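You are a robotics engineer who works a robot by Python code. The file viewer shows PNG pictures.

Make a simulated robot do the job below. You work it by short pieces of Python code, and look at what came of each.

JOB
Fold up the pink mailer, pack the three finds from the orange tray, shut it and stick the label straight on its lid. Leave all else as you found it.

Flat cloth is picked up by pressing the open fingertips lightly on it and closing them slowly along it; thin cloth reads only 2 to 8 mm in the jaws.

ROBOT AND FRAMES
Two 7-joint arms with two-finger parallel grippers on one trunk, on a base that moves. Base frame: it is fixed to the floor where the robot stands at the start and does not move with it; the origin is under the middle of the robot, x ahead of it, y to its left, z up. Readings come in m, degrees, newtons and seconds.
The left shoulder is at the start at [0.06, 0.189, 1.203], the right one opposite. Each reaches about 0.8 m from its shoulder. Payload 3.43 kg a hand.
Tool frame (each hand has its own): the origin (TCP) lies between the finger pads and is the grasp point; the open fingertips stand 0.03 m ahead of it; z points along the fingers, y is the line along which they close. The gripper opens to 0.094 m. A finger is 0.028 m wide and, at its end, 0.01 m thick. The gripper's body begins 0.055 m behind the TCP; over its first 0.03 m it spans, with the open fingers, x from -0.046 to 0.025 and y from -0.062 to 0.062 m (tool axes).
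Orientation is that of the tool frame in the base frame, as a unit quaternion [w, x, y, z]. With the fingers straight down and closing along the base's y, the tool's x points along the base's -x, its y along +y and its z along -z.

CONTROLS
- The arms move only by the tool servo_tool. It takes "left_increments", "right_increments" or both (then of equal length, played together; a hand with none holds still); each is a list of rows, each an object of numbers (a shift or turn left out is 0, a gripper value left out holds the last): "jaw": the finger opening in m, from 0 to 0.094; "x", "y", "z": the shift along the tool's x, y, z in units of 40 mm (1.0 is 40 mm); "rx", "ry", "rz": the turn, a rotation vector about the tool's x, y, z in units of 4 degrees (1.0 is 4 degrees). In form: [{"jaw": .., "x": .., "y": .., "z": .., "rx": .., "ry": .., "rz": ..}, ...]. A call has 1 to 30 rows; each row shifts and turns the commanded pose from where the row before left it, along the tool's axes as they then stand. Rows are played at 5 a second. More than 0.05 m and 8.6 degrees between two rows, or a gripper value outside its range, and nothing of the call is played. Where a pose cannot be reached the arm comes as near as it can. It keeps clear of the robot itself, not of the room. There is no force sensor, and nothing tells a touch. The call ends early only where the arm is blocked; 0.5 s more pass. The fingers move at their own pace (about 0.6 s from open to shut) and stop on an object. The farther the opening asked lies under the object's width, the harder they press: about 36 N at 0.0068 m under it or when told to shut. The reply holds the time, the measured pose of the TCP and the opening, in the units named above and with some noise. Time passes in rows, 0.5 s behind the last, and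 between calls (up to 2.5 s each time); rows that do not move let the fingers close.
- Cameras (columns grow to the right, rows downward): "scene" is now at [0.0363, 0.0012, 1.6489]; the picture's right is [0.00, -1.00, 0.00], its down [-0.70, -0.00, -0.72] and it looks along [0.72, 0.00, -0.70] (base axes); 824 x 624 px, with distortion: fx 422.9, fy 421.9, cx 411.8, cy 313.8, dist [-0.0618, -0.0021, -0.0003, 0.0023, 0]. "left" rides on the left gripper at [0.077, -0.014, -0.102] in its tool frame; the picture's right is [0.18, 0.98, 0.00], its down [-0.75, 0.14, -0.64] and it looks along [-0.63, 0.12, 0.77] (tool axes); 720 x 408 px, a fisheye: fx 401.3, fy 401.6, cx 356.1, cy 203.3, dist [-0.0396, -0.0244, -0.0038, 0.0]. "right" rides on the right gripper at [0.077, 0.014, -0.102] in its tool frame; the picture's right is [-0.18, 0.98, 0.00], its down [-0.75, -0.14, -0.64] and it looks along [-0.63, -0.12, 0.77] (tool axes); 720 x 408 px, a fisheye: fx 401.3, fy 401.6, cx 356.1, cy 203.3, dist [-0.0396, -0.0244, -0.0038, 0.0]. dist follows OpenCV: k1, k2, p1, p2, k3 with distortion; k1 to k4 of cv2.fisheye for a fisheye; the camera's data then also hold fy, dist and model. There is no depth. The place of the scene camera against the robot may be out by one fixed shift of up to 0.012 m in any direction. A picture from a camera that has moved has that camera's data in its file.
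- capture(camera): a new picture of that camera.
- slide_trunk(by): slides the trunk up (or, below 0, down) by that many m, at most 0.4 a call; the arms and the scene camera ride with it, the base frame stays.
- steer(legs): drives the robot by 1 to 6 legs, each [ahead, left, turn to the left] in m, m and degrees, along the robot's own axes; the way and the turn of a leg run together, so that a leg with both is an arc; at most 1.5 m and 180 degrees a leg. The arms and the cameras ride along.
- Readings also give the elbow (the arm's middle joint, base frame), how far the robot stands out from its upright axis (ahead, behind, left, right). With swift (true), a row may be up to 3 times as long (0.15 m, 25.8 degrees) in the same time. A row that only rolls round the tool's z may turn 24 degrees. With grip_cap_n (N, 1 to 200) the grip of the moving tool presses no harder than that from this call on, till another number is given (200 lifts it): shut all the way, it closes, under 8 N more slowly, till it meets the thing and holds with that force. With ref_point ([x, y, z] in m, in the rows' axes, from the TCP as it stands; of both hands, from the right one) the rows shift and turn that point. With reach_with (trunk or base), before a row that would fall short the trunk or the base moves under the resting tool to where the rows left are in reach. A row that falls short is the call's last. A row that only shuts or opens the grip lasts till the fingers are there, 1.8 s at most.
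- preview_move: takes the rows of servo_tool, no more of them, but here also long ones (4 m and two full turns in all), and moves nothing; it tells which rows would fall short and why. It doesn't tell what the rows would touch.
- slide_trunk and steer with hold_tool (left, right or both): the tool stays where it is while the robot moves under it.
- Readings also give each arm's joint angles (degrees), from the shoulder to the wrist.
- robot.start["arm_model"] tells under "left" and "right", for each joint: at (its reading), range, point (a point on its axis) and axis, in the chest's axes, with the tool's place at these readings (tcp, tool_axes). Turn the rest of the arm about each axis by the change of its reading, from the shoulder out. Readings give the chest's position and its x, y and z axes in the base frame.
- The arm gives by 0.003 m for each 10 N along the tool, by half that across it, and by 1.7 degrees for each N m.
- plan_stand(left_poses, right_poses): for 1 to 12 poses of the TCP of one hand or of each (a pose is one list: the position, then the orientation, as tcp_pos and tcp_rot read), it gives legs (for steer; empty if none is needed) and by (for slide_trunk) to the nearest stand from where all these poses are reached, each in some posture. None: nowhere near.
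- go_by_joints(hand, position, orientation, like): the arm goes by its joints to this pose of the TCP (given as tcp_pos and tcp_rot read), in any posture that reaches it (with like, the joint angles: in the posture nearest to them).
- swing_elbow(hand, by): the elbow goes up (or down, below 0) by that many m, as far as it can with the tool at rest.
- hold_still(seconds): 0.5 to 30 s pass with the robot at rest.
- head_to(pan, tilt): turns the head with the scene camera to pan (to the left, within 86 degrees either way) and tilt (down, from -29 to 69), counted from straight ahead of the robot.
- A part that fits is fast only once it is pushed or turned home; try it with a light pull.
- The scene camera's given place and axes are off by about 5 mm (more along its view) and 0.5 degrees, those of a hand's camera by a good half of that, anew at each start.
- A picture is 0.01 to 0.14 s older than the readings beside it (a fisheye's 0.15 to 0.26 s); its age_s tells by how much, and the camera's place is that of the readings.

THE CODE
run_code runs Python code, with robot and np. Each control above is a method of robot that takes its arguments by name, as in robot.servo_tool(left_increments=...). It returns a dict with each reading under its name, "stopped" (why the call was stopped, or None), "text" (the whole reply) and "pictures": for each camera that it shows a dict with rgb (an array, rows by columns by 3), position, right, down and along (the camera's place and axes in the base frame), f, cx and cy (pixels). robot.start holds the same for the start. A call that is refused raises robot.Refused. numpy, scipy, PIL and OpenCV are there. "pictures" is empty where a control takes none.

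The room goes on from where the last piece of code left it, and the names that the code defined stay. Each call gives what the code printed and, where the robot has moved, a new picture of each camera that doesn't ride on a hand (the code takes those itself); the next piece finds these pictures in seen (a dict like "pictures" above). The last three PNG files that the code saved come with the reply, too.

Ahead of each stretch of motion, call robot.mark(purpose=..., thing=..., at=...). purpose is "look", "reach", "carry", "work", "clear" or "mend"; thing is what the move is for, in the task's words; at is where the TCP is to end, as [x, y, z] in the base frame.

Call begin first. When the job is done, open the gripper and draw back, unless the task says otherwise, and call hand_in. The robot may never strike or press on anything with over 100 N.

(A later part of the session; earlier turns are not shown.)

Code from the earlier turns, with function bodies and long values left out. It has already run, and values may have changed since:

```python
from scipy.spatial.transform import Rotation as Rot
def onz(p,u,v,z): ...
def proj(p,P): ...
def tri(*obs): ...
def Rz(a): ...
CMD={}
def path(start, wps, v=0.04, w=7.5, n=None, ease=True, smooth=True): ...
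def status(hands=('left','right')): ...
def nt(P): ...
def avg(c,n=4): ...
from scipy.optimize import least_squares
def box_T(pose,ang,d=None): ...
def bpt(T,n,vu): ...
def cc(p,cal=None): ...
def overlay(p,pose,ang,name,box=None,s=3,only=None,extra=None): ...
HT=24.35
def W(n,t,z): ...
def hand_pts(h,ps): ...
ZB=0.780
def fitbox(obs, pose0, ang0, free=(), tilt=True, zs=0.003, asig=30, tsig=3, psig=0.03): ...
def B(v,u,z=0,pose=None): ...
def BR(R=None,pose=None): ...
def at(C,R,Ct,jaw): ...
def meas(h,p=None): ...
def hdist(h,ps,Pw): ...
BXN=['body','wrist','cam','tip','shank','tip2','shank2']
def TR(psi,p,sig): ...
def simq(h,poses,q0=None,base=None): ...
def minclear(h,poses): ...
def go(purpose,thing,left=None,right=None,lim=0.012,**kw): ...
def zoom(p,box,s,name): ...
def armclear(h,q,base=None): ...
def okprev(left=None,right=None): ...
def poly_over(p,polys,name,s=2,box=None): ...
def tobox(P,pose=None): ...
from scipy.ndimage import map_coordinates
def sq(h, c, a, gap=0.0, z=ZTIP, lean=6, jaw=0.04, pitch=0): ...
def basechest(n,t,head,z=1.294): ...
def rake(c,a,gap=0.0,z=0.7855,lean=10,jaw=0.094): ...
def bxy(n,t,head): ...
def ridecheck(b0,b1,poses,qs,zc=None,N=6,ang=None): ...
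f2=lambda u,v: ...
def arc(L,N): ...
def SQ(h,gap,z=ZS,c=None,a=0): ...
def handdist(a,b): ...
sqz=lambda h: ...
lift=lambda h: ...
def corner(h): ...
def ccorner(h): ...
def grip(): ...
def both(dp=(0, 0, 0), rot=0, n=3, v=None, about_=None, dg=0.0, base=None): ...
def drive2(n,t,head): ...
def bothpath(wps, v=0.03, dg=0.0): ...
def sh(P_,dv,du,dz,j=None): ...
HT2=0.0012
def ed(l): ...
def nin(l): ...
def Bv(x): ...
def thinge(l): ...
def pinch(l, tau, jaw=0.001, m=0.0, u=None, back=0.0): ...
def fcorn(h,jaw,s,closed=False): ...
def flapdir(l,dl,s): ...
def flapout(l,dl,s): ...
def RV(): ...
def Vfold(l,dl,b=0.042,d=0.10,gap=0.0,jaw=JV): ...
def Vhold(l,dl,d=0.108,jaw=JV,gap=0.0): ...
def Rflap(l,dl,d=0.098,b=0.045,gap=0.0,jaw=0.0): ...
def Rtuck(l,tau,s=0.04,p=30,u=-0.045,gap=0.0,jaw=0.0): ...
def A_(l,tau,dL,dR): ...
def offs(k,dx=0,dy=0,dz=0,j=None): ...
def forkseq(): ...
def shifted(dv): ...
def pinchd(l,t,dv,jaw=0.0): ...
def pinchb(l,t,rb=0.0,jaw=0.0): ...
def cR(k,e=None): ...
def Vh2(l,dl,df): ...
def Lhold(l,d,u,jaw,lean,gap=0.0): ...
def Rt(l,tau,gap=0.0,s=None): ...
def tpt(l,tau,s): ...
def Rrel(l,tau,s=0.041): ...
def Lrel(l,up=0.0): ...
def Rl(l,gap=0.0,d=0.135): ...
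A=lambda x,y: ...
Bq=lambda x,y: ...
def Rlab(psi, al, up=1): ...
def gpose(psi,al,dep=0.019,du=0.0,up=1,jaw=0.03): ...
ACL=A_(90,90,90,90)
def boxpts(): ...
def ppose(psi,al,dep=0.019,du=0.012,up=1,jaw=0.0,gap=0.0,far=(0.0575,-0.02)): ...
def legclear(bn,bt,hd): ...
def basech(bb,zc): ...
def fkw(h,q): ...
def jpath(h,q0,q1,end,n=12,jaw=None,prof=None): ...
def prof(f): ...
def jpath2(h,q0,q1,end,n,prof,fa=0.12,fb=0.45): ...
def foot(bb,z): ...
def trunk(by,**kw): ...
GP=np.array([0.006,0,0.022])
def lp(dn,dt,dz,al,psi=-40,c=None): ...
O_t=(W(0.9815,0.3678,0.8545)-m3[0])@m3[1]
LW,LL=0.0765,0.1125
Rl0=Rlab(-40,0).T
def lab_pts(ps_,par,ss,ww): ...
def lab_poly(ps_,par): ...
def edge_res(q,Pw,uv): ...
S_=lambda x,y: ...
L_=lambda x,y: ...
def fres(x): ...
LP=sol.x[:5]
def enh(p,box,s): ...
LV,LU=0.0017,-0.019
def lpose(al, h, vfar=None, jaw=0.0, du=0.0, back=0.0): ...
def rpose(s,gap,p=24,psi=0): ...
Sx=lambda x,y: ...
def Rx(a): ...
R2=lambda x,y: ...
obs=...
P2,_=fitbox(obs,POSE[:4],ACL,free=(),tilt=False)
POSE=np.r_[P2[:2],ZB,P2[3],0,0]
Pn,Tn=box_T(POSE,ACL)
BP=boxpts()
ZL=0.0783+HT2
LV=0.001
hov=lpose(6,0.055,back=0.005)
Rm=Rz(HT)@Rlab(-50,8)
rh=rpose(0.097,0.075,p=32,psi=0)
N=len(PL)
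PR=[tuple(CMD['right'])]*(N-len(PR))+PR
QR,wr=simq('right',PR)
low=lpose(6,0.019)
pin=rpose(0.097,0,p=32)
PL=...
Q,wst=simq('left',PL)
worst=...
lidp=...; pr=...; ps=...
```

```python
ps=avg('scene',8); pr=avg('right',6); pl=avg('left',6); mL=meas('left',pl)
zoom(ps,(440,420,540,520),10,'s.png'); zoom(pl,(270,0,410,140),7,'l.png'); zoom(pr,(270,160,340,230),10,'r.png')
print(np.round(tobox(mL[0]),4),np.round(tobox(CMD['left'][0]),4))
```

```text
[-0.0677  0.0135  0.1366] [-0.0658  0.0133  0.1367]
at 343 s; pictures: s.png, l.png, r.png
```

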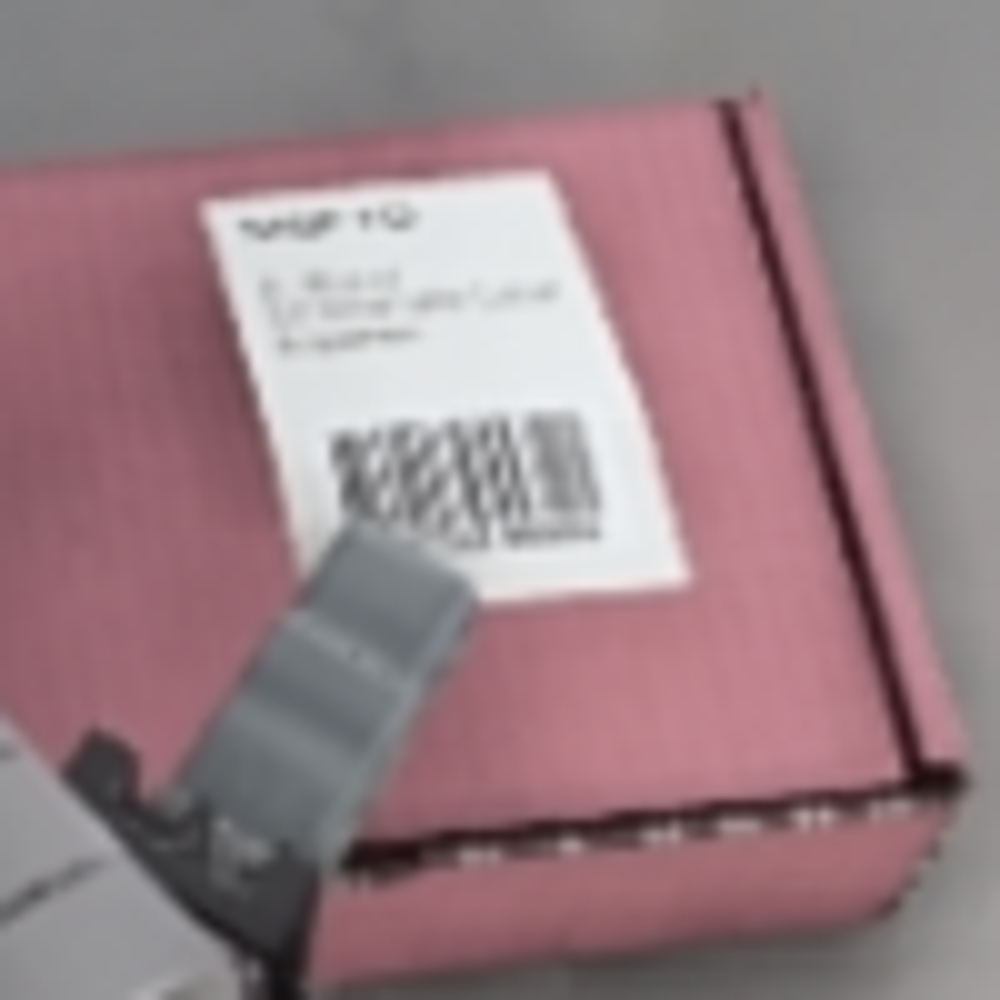

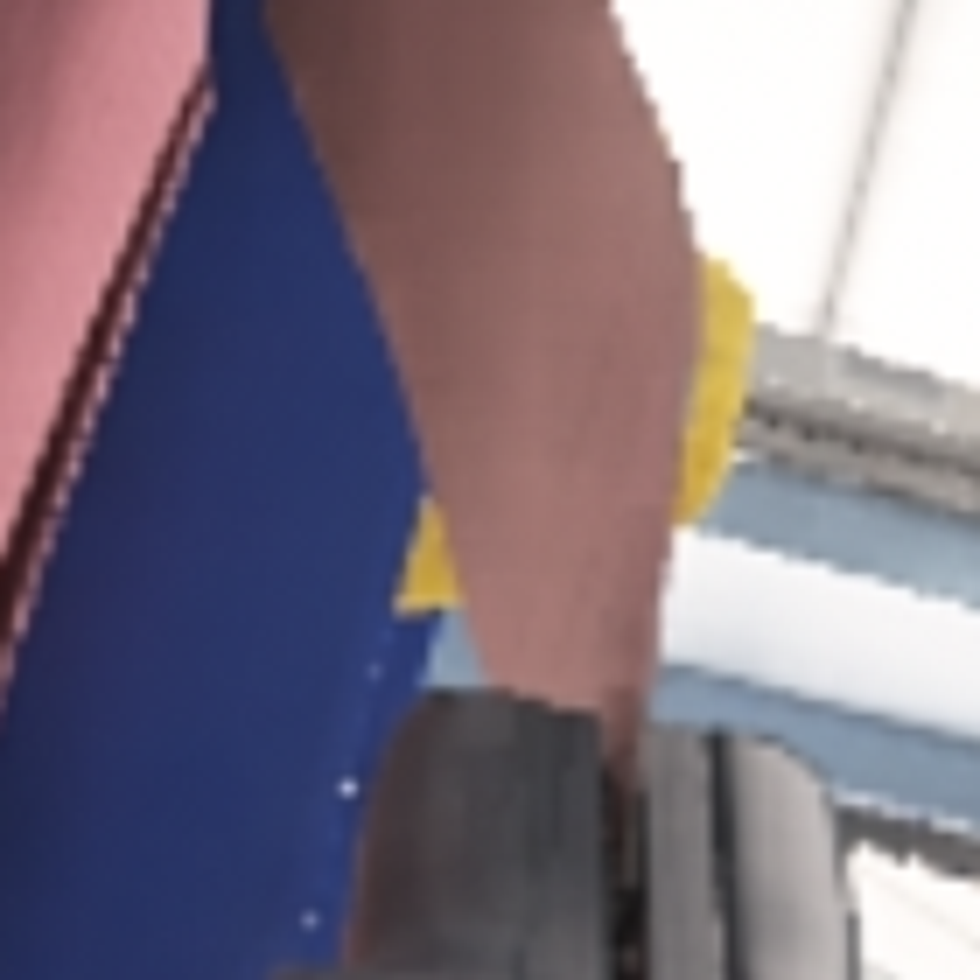

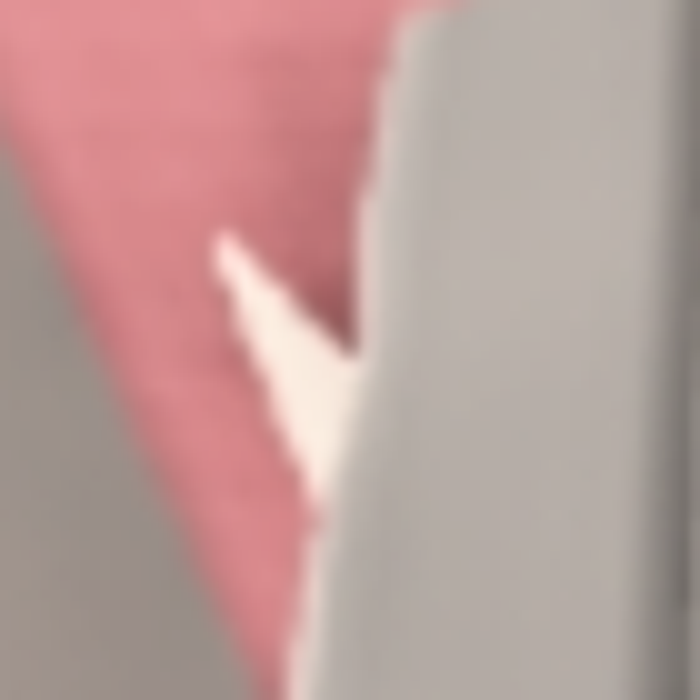

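```python
S1=lambda x,y:np.array([440+x/10-.5,420+y/10-.5]); L1=lambda x,y:np.array([270+x/7-.5,y/7-.5]); R1=lambda x,y:np.array([270+x/10-.5,160+y/10-.5])
qs_,ql_,qr_=cc(ps),cc(pl),cc(pr); ss=np.linspace(0,LL,200)
def fres2(x):
    par=x[:5]; off=x[5:8]; mm=(mL[0]+off,mL[1]); r=[]
    for s,w,uv in ((LL,1,S1(202,204)),(LL,-1,S1(549,173)),(0,-1,S1(691,582))): r+=list((np.array(proj(qs_,lab_pts(mm,par,[s],w)))[0]-uv)/0.4)
    r.append(edge_res(qs_,lab_pts(mm,par,ss,1),S1(304,572))/0.4); r.append(edge_res(qs_,lab_pts(mm,par,ss,-1),S1(631,380))/0.4)
    r.append(edge_res(qs_,lab_pts(mm,par,np.zeros(100),np.linspace(-1,1,100)),S1(482,601))/0.4)
    for uv in (L1(262,2),L1(350,245),L1(420,450),L1(487,680)): r.append(edge_res(ql_,lab_pts(mL,par,ss,-1),uv)/1.0)
    for uv in (L1(610,2),L1(680,175),L1(698,300),L1(672,530),L1(648,720)): r.append(edge_res(ql_,lab_pts(mL,par,ss,1),uv)/1.5)
    r+=list((np.array(proj(qr_,lab_pts(mm,par,[LL],-1)))[0]-R1(213,228))/1.5)
    return np.r_[r,x[0]/0.001,x[1]/0.001,(x[2]-0.5)/2,(x[4]-0.022)/0.006,off/0.004]
sol=least_squares(fres2,[0,0,0.5,30,0.02,0,0,0],x_scale=[.001,.001,1,1,.001,.001,.001,.001]); print(np.round(sol.x,4),np.round(sol.fun,1))
LP2=sol.x[:5]; OFF=sol.x[5:8]; mm=(mL[0]+OFF,mL[1])
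for nm,s,w in (('farL',LL,1),('farR',LL,-1),('frontL',0,1),('frontR',0,-1)): print(nm,np.round(tobox(lab_pts(mm,LP2,[s],w)[0])-[0,0,ZL],4))
print('off in box',np.round(OFF@BR(),4))
# direction of edges on the scene picture alone
def ang(a,b,za,zb): d=tobox(onz(qs_,*b,za))-tobox(onz(qs_,*a,zb)); return np.degrees(np.arctan2(d[1],d[0]))
zf=lab_pts(mm,LP2,[LL],0)[0][2]; z0_=lab_pts(mm,LP2,[0],0)[0][2]
print('far edge',ang(S1(549,173),S1(202,204),zf,zf)-90,'front edge',ang(S1(691,582),S1(482,601),z0_,z0_)-90,'lid back',ang(S1(716,100),S1(0,166),ZB+ZL,ZB+ZL)-90,'lid front',ang(S1(900,784),S1(400,840),ZB+ZL,ZB+ZL)-90,'lid right',ang(S1(905,780),S1(718,100),ZB+ZL,ZB+ZL))
print('lid corners',np.round(tobox(onz(qs_,*S1(716,100),ZB+ZL)),4),np.round(tobox(onz(qs_,*S1(905,780),ZB+ZL)),4))
poly_over(ps,[lab_poly(mm,LP2),lidp],'s.png',10,(440,420,540,520)); poly_over(pl,[lab_poly(mL,LP2),lidp-OFF],'l.png',3,(160,0,440,260))
```

```text
[-0.0023 -0.0013 -1.5055 23.9886  0.0215  0.0014 -0.0033  0.001 ] [ 2.2  3.5  1.4  5.9 -1.5 -2.7  1.7 -0.2 -3.8 -2.2 -1.5 -0.8  0.9 -1.6  1.4  1.8  0.  -0.1 -2.9  1.2 -2.3 -1.3 -1.  -0.1  0.4 -0.8  0.3]
farL [0.0512 0.0108 0.0176]
farR [ 0.0484 -0.0656  0.0176]
frontL [-0.0527  0.0146  0.0566]
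frontR [-0.0555 -0.0618  0.0565]
off in box [ 0.0009 -0.0035  0.001 ]
far edge -0.5116612925550754 front edge -0.9900602495745972 lid back -0.26456509370881065 lid front -0.08866422057472789 lid right -0.9075202382656059
lid corners [ 0.0775 -0.1129  0.0795] [-0.0806 -0.1109  0.0795]
at 343 s; pictures: s.png, l.png
```

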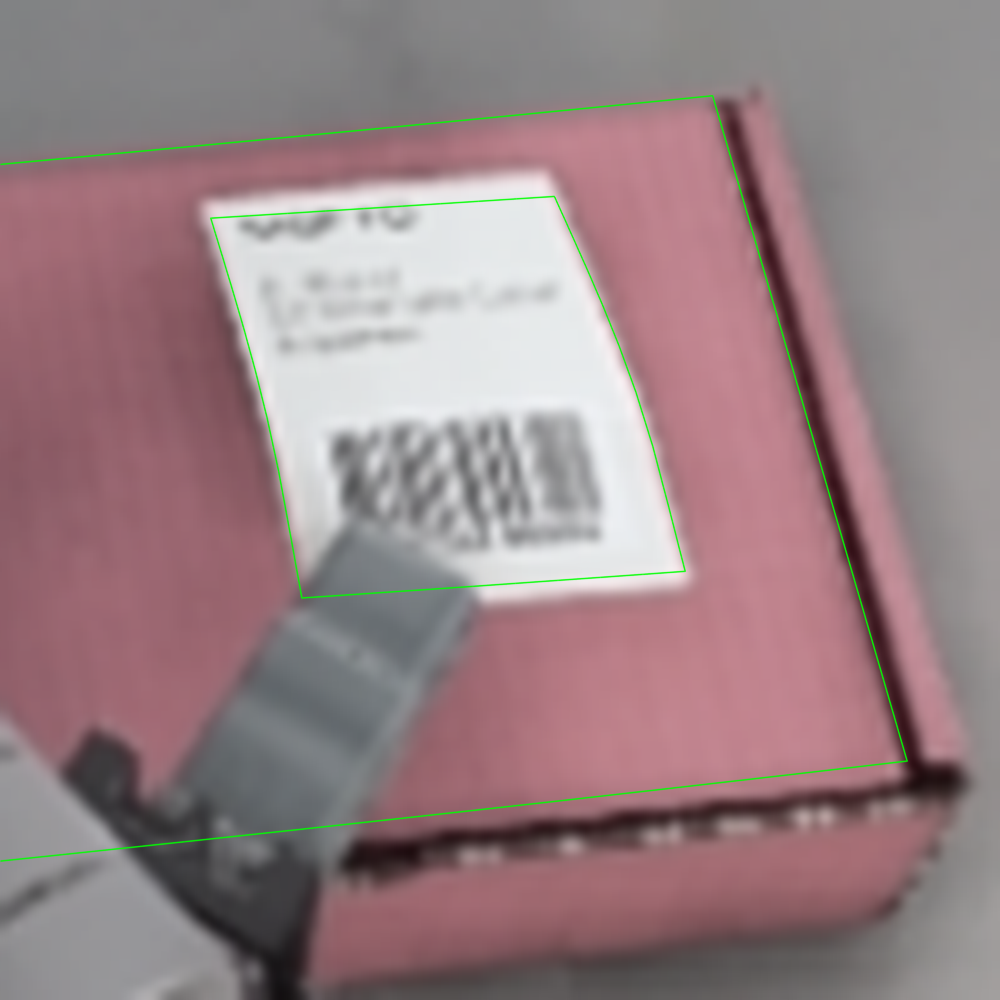

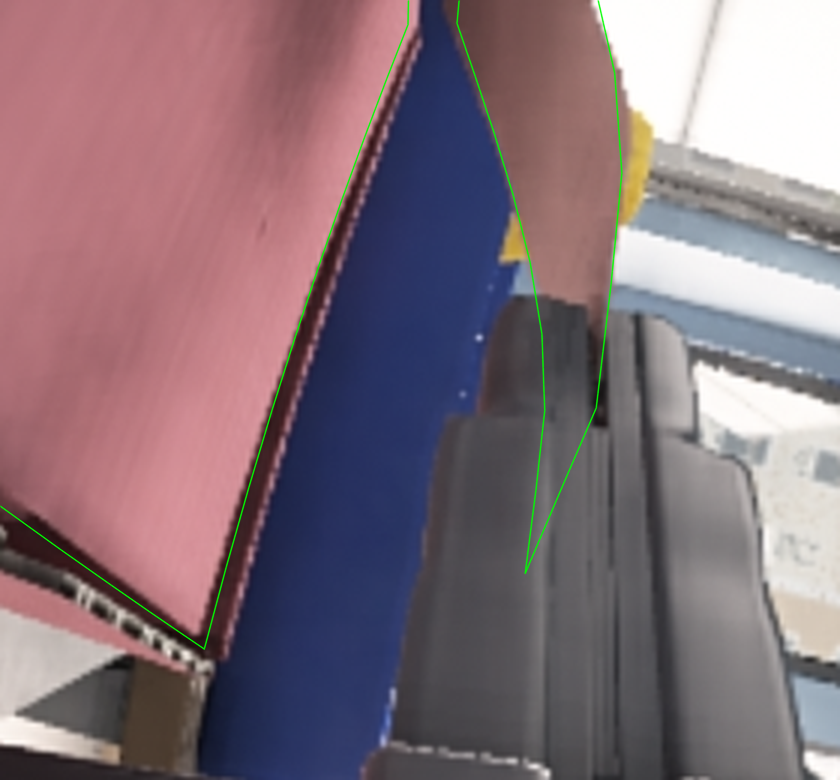

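```python
def lab3(ps_,x,ss,ww):
    dx,dy,yaw,a1,a2,Lx,Wx=x[:7]; S=np.linspace(0,Lx,150); sg=S/Lx
    sm=lambda u:np.clip(0.5+u/0.16,0,1)
    th=np.radians(a1*sm(sg-1/3)+a2*sm(sg-2/3)); d=S[1]-S[0]
    X=np.r_[0,np.cumsum(np.cos((th[1:]+th[:-1])/2))*d]; Z=-np.r_[0,np.cumsum(np.sin((th[1:]+th[:-1])/2))*d]
    ss=np.atleast_1d(ss); ww=np.broadcast_to(ww,ss.shape)
    Q=np.c_[np.interp(ss,sg,X),ww*Wx/2,np.interp(ss,sg,Z)]@Rz(yaw).T+[dx,dy,0]
    return (Q@Rl0.T+O_t)@ps_[1].T+ps_[0]
s1=np.linspace(0,1,200)
def fres3(x):
    mm=(mL[0]+x[7:10],mL[1]); r=[]
    for s,w,uv in ((1,1,S1(204,206)),(1,-1,S1(547,175)),(0,-1,S1(689,580))): r+=list((np.array(proj(qs_,lab3(mm,x,[s],w)))[0]-uv)/0.4)
    r.append(edge_res(qs_,lab3(mm,x,s1,1),S1(306,572))/0.4); r.append(edge_res(qs_,lab3(mm,x,s1,-1),S1(629,380))/0.4)
    r.append(edge_res(qs_,lab3(mm,x,np.zeros(100),np.linspace(-1,1,100)),S1(482,599))/0.4)
    for uv in (L1(262,2),L1(350,245),L1(420,450),L1(487,680)): r.append(edge_res(ql_,lab3(mL,x,s1,-1),uv)/1.0)
    for uv in (L1(610,2),L1(680,175),L1(698,300),L1(672,530),L1(648,720)): r.append(edge_res(ql_,lab3(mL,x,s1,1),uv)/1.5)
    r+=list((np.array(proj(qr_,lab3(mm,x,[1],-1)))[0]-R1(213,228))/2)
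    return np.r_[r,x[0]/0.001,x[1]/0.001,(x[2]-0.5)/2,(x[5]-0.114)/0.002,(x[6]-0.077)/0.0015,x[7:10]/0.004]
sol=least_squares(fres3,[0,0,0.5,20,8,0.114,0.077,0,0,0],x_scale=[.001,.001,1,1,1,.001,.001,.001,.001,.001]); X3=sol.x; print(np.round(X3,4),np.round(sol.fun,1))
mm=(mL[0]+X3[7:10],mL[1])
for nm,s,w in (('farL',1,1),('farR',1,-1),('frontL',0,1),('frontR',0,-1)): print(nm,np.round(tobox(lab3(mm,X3,[s],w)[0])-[0,0,ZL],4))
print('grip',np.round(tobox(mm[0]+mm[1]@GP)-[0,0,ZL],4))
s9=np.linspace(0,1,13); pol=lambda m_:np.vstack([lab3(m_,X3,s9,1),lab3(m_,X3,s9[::-1],-1)])
poly_over(ps,[pol(mm),lidp],'s.png',10,(440,420,540,520)); poly_over(pl,[pol(mL),lidp],'l.png',3,(160,0,440,260))
```

```text
[-0.0018 -0.0015 -1.0873 23.818  -1.0526  0.1199  0.0756 -0.0013 -0.0037  0.0027] [ 0.8  1.2 -0.5  3.1 -0.3 -0.7  1.  -0.7 -1.5 -1.6  0.1  0.8 -0.4 -1.3 -0.4  0.3  0.1  0.  -3.   0.1 -1.8 -1.5 -0.8  2.9 -0.9 -0.3 -0.9  0.7]
farL [0.0545 0.0108 0.015 ]
farR [ 0.0523 -0.0648  0.0148]
frontL [-0.0552  0.014   0.0583]
frontR [-0.0574 -0.0616  0.0581]
grip [-0.049   0.0003  0.0576]
at 343 s; pictures: s.png, l.png
```

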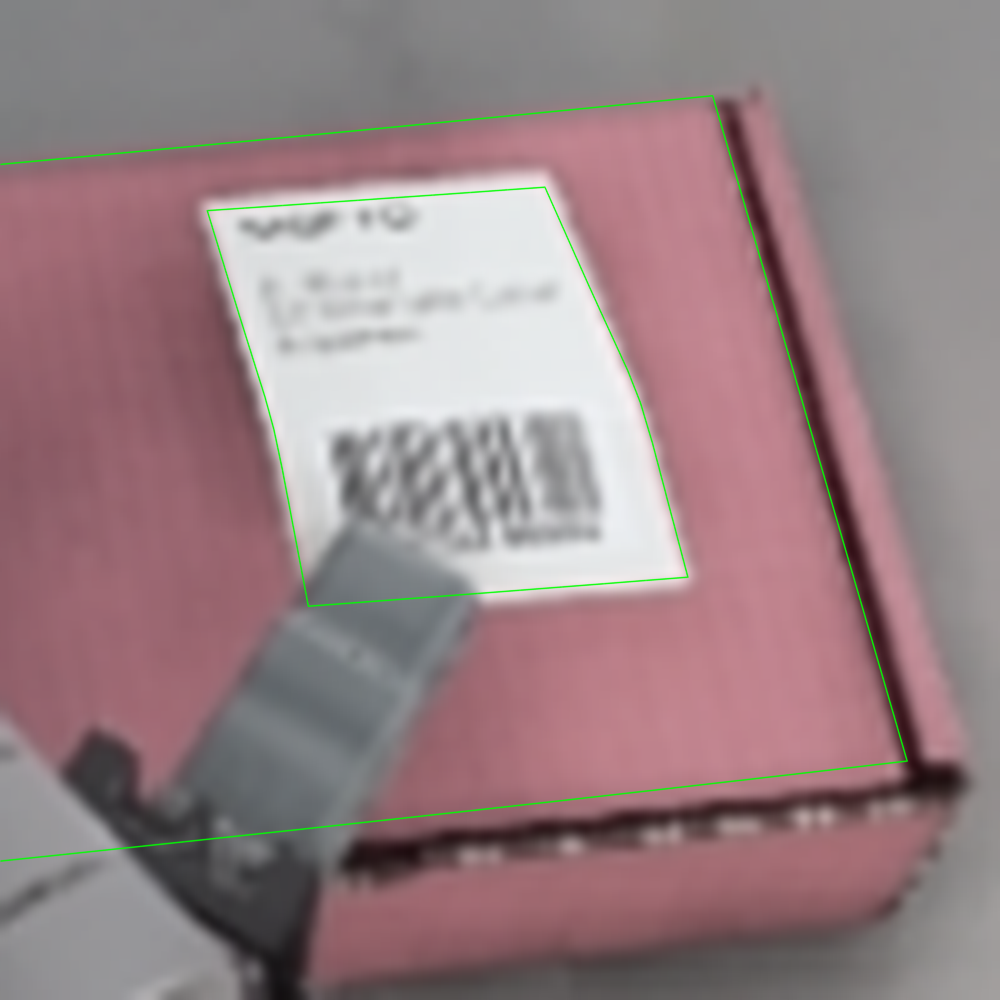

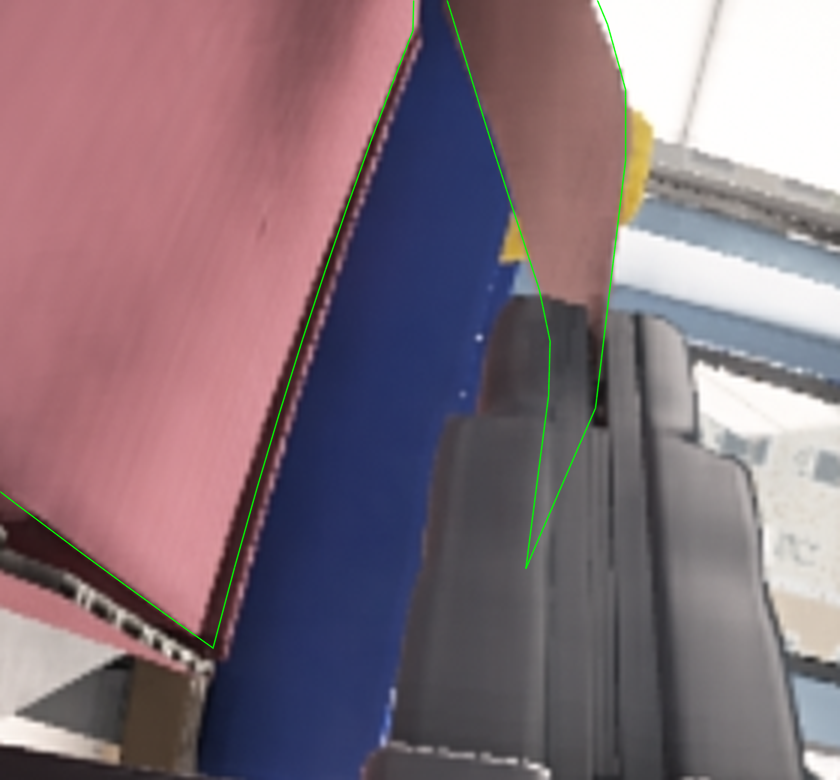

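```python
LLr=0.117
g0=tobox(CMD['left'][0]+CMD['left'][1]@GP); YAW=-LP[2]+1.0; print('grip cmd',np.round(g0-[0,0,ZL],4))
def lq(dv,du,h,al,jaw=0.0): return at(B(g0[0]+dv,g0[1]+du,ZL+h),BR(Rz(YAW)@Rlab(-40,al)),GP,jaw)
def rq(v,gap,u=LU,p=32): return at(B(v,u,ZL+gap),TR(0,p,90),(0,0.009,0.03),0.0)
PL=path(CMD['left'],[lq(0.005,0.005,0.046,6),lq(0.005,0.005,0.040,6),lq(0.0005,0.005,0.030,8),lq(-0.0025,0.005,0.019,10)],v=0.005,w=2)
PR=path(CMD['right'],[rq(0.02,0.075,u=-0.085,p=29),rq(0.041,0.028)],n=len(PL))
QR,wr=simq('right',PR); print(len(PL),wr); worst=9
for k_,kr,qr_ in zip(PL,PR,QR):
    lb=pol((k_[0]+X3[7:10],k_[1])); lb[:,2]=np.maximum(lb[:,2],ZB+ZL)
    a1=float(hdist('right',kr,np.vstack([lb,(lb+lb[::-1])/2])).min()); a2=float(hdist('right',kr,hand_pts('left',k_)[0]).min()); worst=min(worst,a1,a2)
    print(np.round(tobox(k_[0]+k_[1]@GP)-[0,0,ZL],4),'L-box',round(float(hdist('left',k_,BP).min()),4),'R-lab',round(a1,3),'R-L',round(a2,3),np.round(qr_[4:]).astype(int))
if worst>0.015:
    r=go('carry','label',left=PL,right=PR,main='left')
    ps=avg('scene'); pr=avg('right'); pl=avg('left')
    tgt=[B(LV+a*LLr/2,LU+b*LW/2,ZL) for a,b in ((1,1),(1,-1),(-1,-1),(-1,1))]
    poly_over(ps,[tgt,lidp],'s.png',6,(380,400,600,560)); poly_over(pr,[tgt,lidp],'r.png',2); poly_over(pl,[tgt,lidp],'l.png',3,(160,0,520,260))
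```

```text
grip cmd [-0.0453  0.0036  0.055 ]
9 0.06889411453600706
[-0.0435  0.0053  0.0531] L-box 0.0186 R-lab 0.07 R-L 0.105 [-22 -19 -85]
[-0.0411  0.0078  0.0493] L-box 0.0149 R-lab 0.064 R-L 0.101 [-22 -17 -83]
[-0.0403  0.0086  0.0451] L-box 0.0131 R-lab 0.057 R-L 0.098 [-21 -17 -82]
[-0.0403  0.0086  0.0403] L-box 0.0125 R-lab 0.052 R-L 0.095 [-19 -16 -82]
[-0.0418  0.0086  0.0356] L-box 0.0141 R-lab 0.052 R-L 0.088 [-16 -17 -83]
[-0.0444  0.0086  0.031 ] L-box 0.0167 R-lab 0.053 R-L 0.079 [-10 -18 -86]
[-0.046   0.0086  0.0262] L-box 0.012 R-lab 0.051 R-L 0.067 [ -4 -19 -88]
[-0.0473  0.0086  0.0213] L-box 0.0074 R-lab 0.036 R-L 0.053 [  1 -21 -91]
[-0.0478  0.0086  0.019 ] L-box 0.0052 R-lab 0.028 R-L 0.047 [  3 -22 -91]
every row is in reach
t 346.2 rows 9
left pos [0.6315 0.0452 0.883 ] err mm [-3.2  0.2  0.9] rot err [-0.1 -0.2 -0.1] jaw 0.0 q [-50.0, 80.1, 49.9, 61.3, 15.2, -93.4, -80.6]
right pos [0.7399 0.023  0.919 ] err mm [-0.1 -0.   1.3] rot err [0.2 0.2 0.2] jaw 0.0 q [-7.5, 34.3, 64.9, 71.2, 2.8, -22.4, -90.7]
at 346 s; pictures: scene, s.png, r.png, l.png
```

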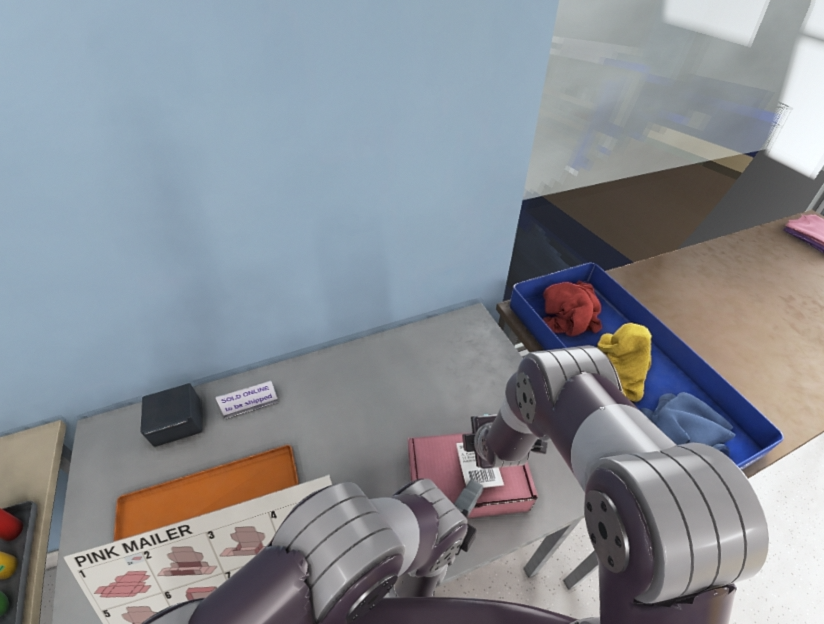

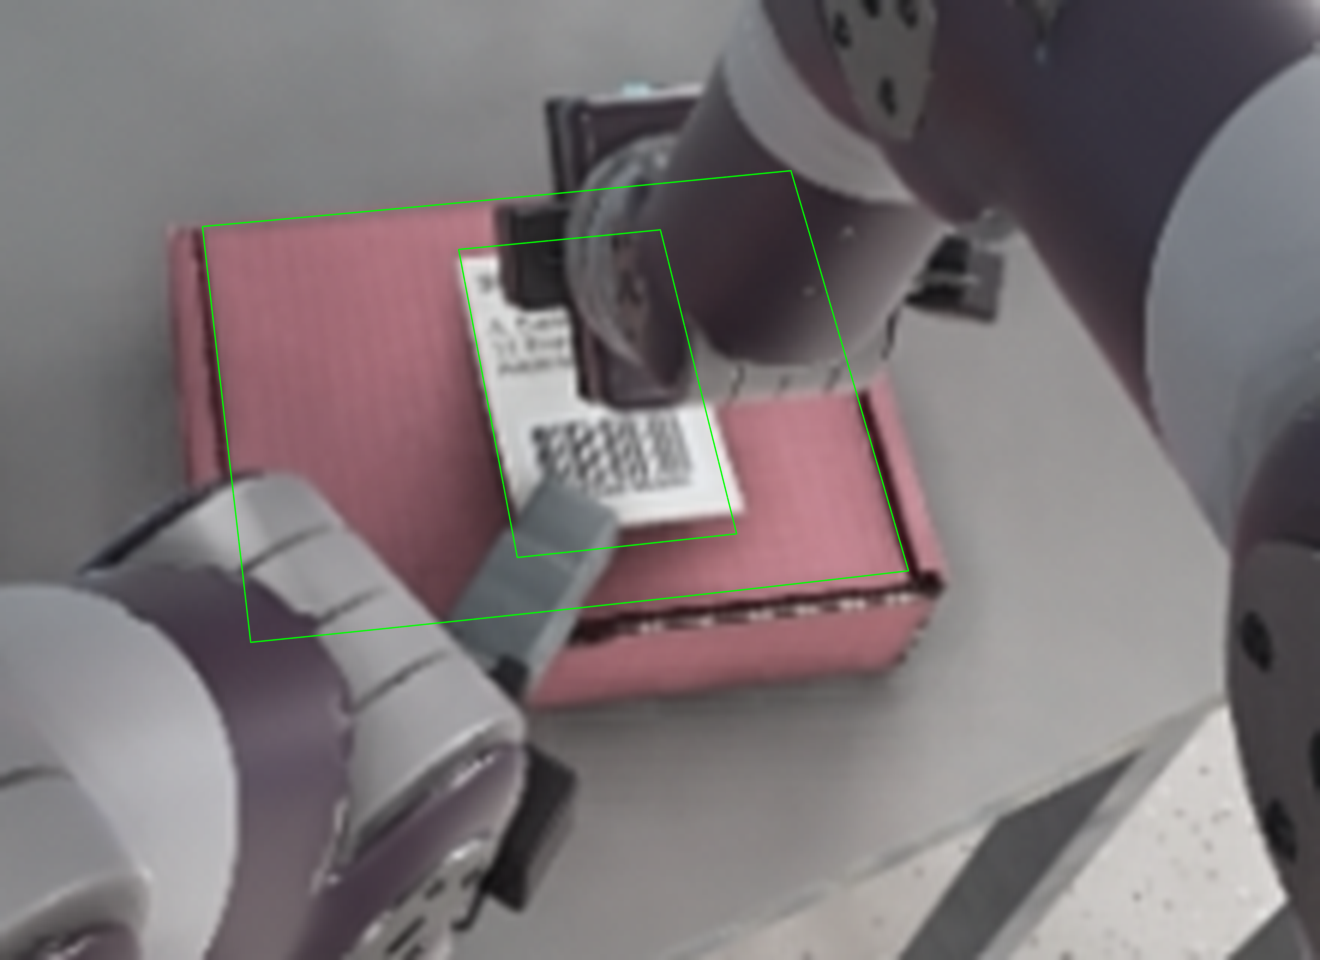

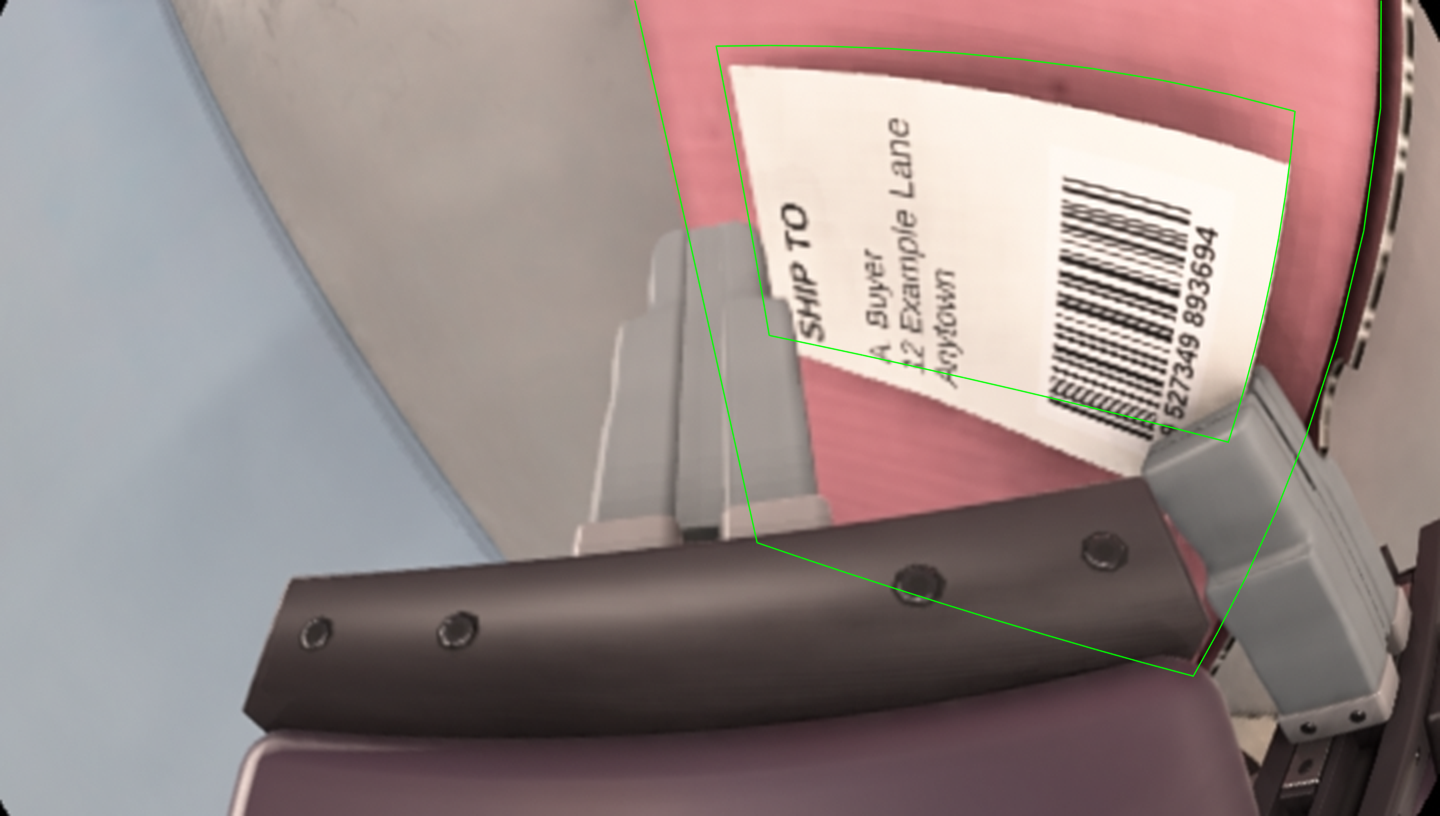

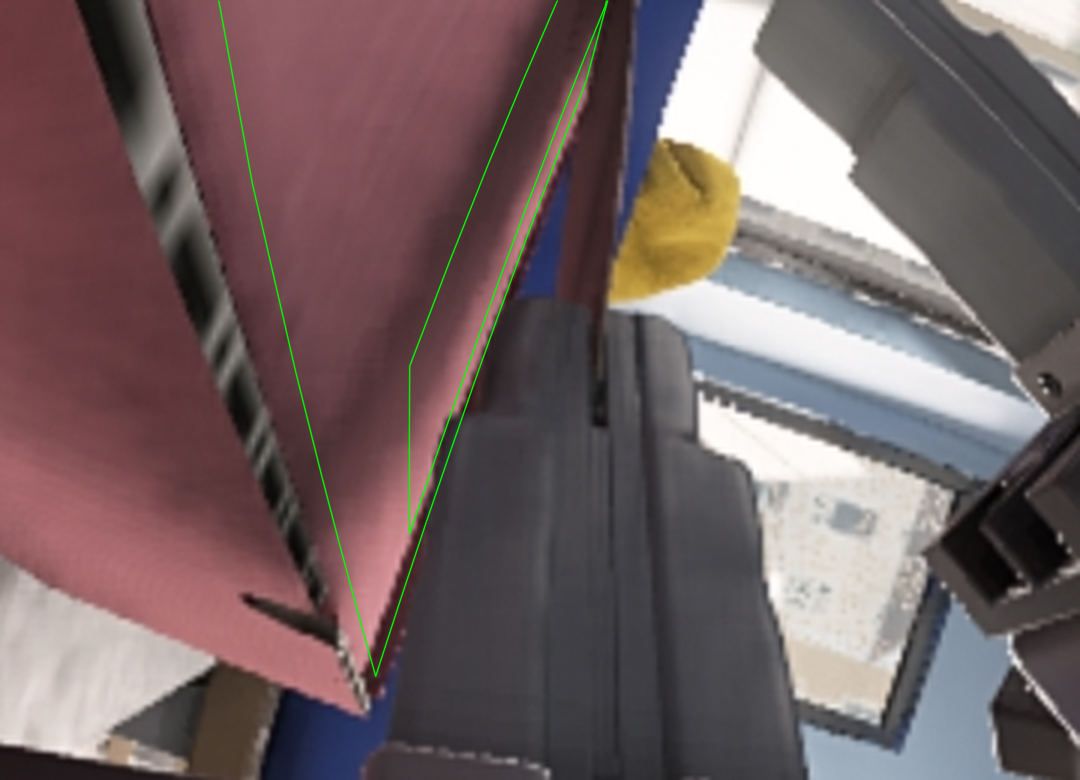

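```python
def edgefit(p,a,b,z,ch=1,half=5,n=25):
    # subpixel edge between picture points a,b -> points on plane z in the box frame, and direction
    q=cc(p); im=p['rgb'].astype(float); g=im[...,ch] if isinstance(ch,int) else im@np.array(ch); a=np.array(a,float); b=np.array(b,float)
    A3,B3=onz(q,*a,z),onz(q,*b,z); U=np.array(proj(q,A3+(B3-A3)*np.linspace(0,1,n)[:,None])); T_=np.gradient(U,axis=0); T_/=np.linalg.norm(T_,axis=1)[:,None]; out=[]
    for u,t_ in zip(U,T_):
        nn=np.array([-t_[1],t_[0]]); k=np.arange(-half,half+.01,0.25); pts_=u+k[:,None]*nn
        v=map_coordinates(g,[pts_[:,1],pts_[:,0]],order=1,mode='nearest'); d=np.abs(np.gradient(v)); d=(d-0.35*d.max()).clip(0)
        out.append(tobox(onz(q,*(u+nn*(k@d)/d.sum()),z))[:2])
    out=np.array(out); c_=out.mean(0); w=np.linalg.svd(out-c_)[2]; an=np.degrees(np.arctan2(w[0][1],w[0][0])); an=(an+45)%90-45
    return np.round(c_,4).tolist(),round(an,2),round(float(np.std((out-c_)@w[1]))*1000,2)
pr=avg('right',8); zl_=ZB+ZL
print('label far',edgefit(pr,R2(731,75),R2(755,212),zl_))
print('lid back',edgefit(pr,R2(637,6),R2(685,218),zl_,ch=(1,-1,0)))
print('label front',edgefit(pr,R2(1288,172),R2(1259,355),zl_+0.021))
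print('lid front',edgefit(pr,R2(1380,10),R2(1340,330),zl_,ch=0,half=3))
qr_=cc(pr); print('far right corner',np.round(tobox(onz(qr_,*R2(729,65),zl_)),4),'front right',np.round(tobox(onz(qr_,*R2(1290,163),zl_+0.021)),4))
ps=avg('scene',8); qs_=cc(ps); print('scene far-left',np.round(tobox(onz(qs_,*Sx(457,260),zl_)),4),'front right',np.round(tobox(onz(qs_,*Sx(745,511),zl_+0.021)),4))
X,e=tri((qs_,*Sx(744,510)),(qr_,*R2(1290,163))); print('tri front right',np.round(tobox(X)-[0,0,ZL],4),e)
mR=meas('right',pr); print('right tip',np.round(tobox(mR[0]+mR[1]@np.array([0,0.009,0.03]))-[0,0,ZL],4))
```

```text
label far ([0.0572, -0.0336], np.float64(0.55), 0.09)
lid back ([0.079, -0.04], np.float64(-0.11), 0.09)
label front ([-0.0544, -0.0362], np.float64(0.52), 0.05)
lid front ([-0.0745, -0.0488], np.float64(-0.18), 0.06)
far right corner [ 0.0572 -0.0528  0.0795] front right [-0.0541 -0.0549  0.1005]
scene far-left [0.0553 0.0206 0.0795] front right [-0.0583 -0.0567  0.1005]
tri front right [-0.0558 -0.0557  0.0193] [0.0019, 0.0019]
right tip [ 0.0397 -0.0179  0.0275]
at 346 s; pictures: none, as the robot has not moved
```

```python
eR=mR[0]-CMD['right'][0]; print(np.round(eR*1000,1))
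def rq2(v,gap,u=-0.017): k=rq(v,gap,u=u); return (k[0]-eR,k[1],k[2])
PR=[rq2(0.041,gp) for gp in (0.020,0.010,0.003,-0.001,-0.0035,-0.0035)]
r=go('work','label',right=PR)
ps=avg('scene'); pr=avg('right'); pl=avg('left'); mR=meas('right',pr)
print('right tip',np.round(tobox(mR[0]+mR[1]@np.array([0,0.009,0.03]))-[0,0,ZL],4)); status()
poly_over(pr,[lidp],'r.png',2); poly_over(pl,[lidp],'l.png',3,(160,0,520,260))
```

```text
[-1.4  0.9 -0.5]
every row is in reach
t 347.4 rows 6
right pos [0.7401 0.0236 0.8896] err mm [-1.  -0.5  2.9] rot err [ 0.1 -0.1  0.1] jaw 0.0 q [-7.6, 41.0, 64.4, 66.5, 2.7, -24.0, -90.6]
right tip [ 0.0409 -0.0185 -0.0002]
left pos [0.6318 0.0455 0.8829] err mm [-2.9  0.5  0.8] rot err [-0.1 -0.2 -0.1] jaw 0.0 q [-49.8, 80.2, 49.7, 61.1, 14.9, -93.3, -80.7]
right pos [0.7401 0.0236 0.8896] err mm [-1.  -0.5  2.9] rot err [ 0.1 -0.1  0.1] jaw 0.0 q [-7.6, 41.0, 64.4, 66.5, 2.7, -24.0, -90.6]
at 347 s; pictures: scene, r.png, l.png
```

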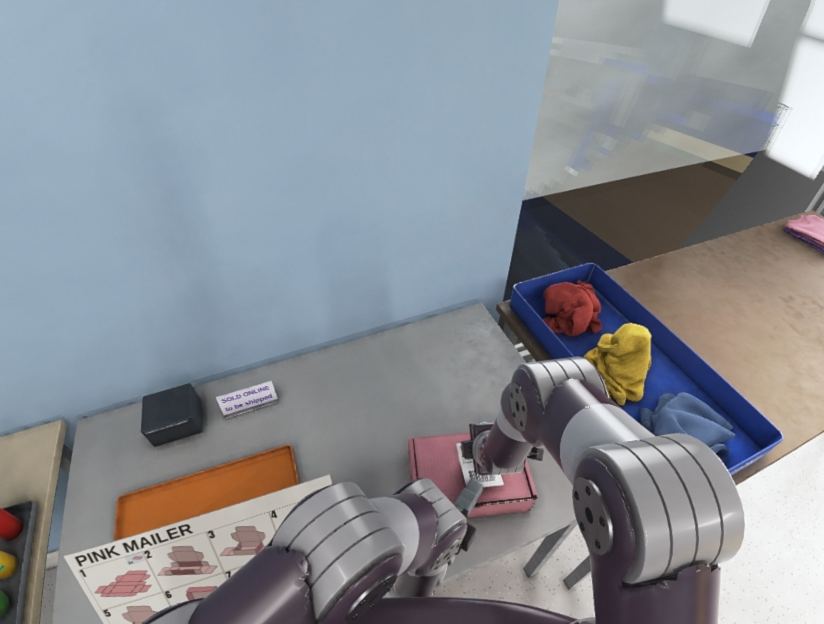

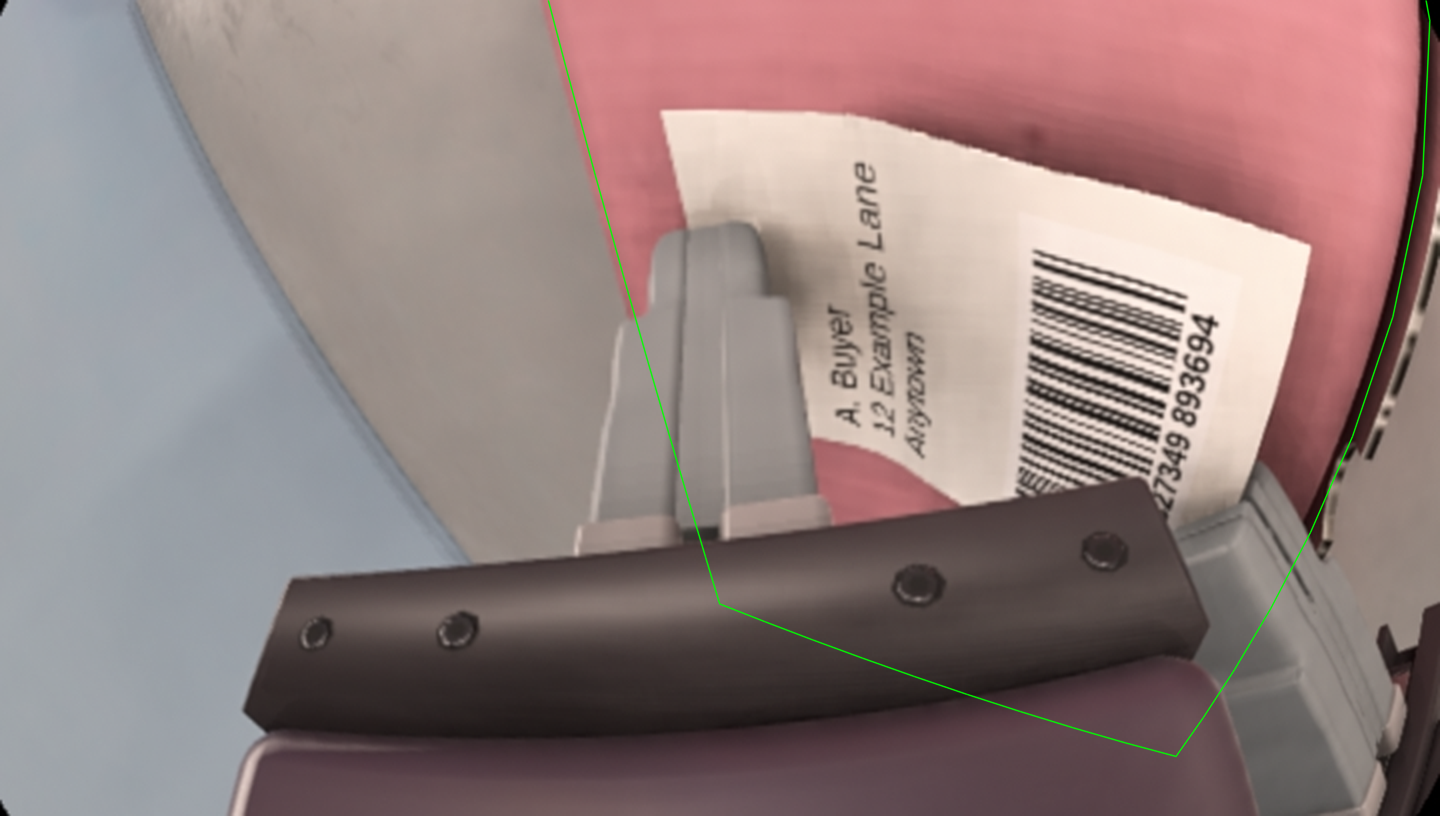

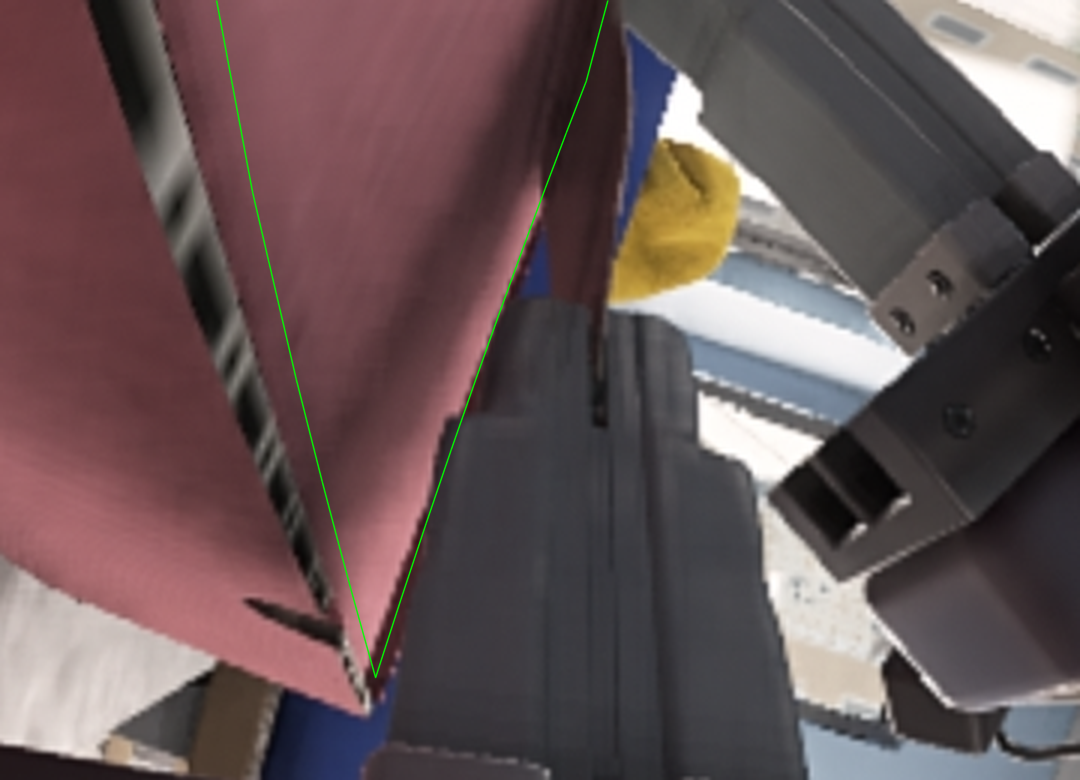

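```python
k0=CMD['left']; zt=k0[1][:,2]; zh=np.r_[zt[:2],0]/np.linalg.norm(zt[:2]); fv=BR()@np.array([1.,0,0]); dd=(zh+fv)/np.linalg.norm(zh+fv)
PL=[(k0[0],k0[1],0.006)]+[(k0[0]-dd*b+np.array([0,0,u]),k0[1],j) for b,u,j in ((0.004,0.002,0.010),(0.012,0.005,0.014),(0.023,0.007,0.018),(0.033,0.009,0.022),(0.038,0.010,0.026))]
print([round(float(hdist('left',k_,BP).min()),4) for k_ in PL])
r=go('clear','label',left=PL)
ps=avg('scene'); pr=avg('right'); pl=avg('left')
poly_over(pr,[lidp],'r.png',2); poly_over(pl,[lidp],'l.png',3,(160,0,520,260))
```

```text
[0.0022, 0.0024, 0.003, 0.0031, 0.0063, 0.0052]
every row is in reach
STOPPED stopped in row 5 (right hand): the arm was blocked; the commanded pose is now the measured one
clock: 349.8
left_tcp_pos: [0.6137, 0.0507, 0.8901]
left_tcp_rot: [0.591, 0.637, 0.402, 0.288]
left_opening: 0.0184
left_joint angles: [-52.5, 77.5, 50.4, 67.3, 17.6, -96.8, -79.0]
left_elbow: [0.4623, 0.1292, 1.1901]
right_tcp_pos: [0.7395, 0.0242, 0.8896]
right_tcp_rot: [-0.21, 0.727, -0.628, 0.18]
right_opening: 0.0
right_joint angles: [-7.6, 40.0, 64.5, 67.3, 2.8, -23.9, -90.6]
right_elbow: [0.5611, -0.0051, 1.3296]
left joints allow a turn about the tool's z of: [90.0, -10.0]
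trunk travel left (down, up): [-0.851, 0.139]
robot x, y, heading: [0.2447, 0.1322, 2.8]
stands out: [0.513, 0.255, 0.28, 0.263]
chest position: [0.2479, 0.1333, 1.2792]
chest axes: [[0.9986, 0.0527, -0.0013], [-0.0527, 0.9986, 0.0007], [0.0013, -0.0006, 1.0]]
head pan, tilt: [0.2, 44.1]
stopped in row 5 (right hand): the arm was blocked; the commanded pose is now the measured one
t 349.8 rows 6
left pos [0.6137 0.0507 0.8901] err mm [16.2 -1.9 -2. ] rot err [ 0.2  0.  -0.1] jaw 0.0184 q [-52.5, 77.5, 50.4, 67.3, 17.6, -96.8, -79.0]
at 350 s; pictures: scene, r.png, l.png
```

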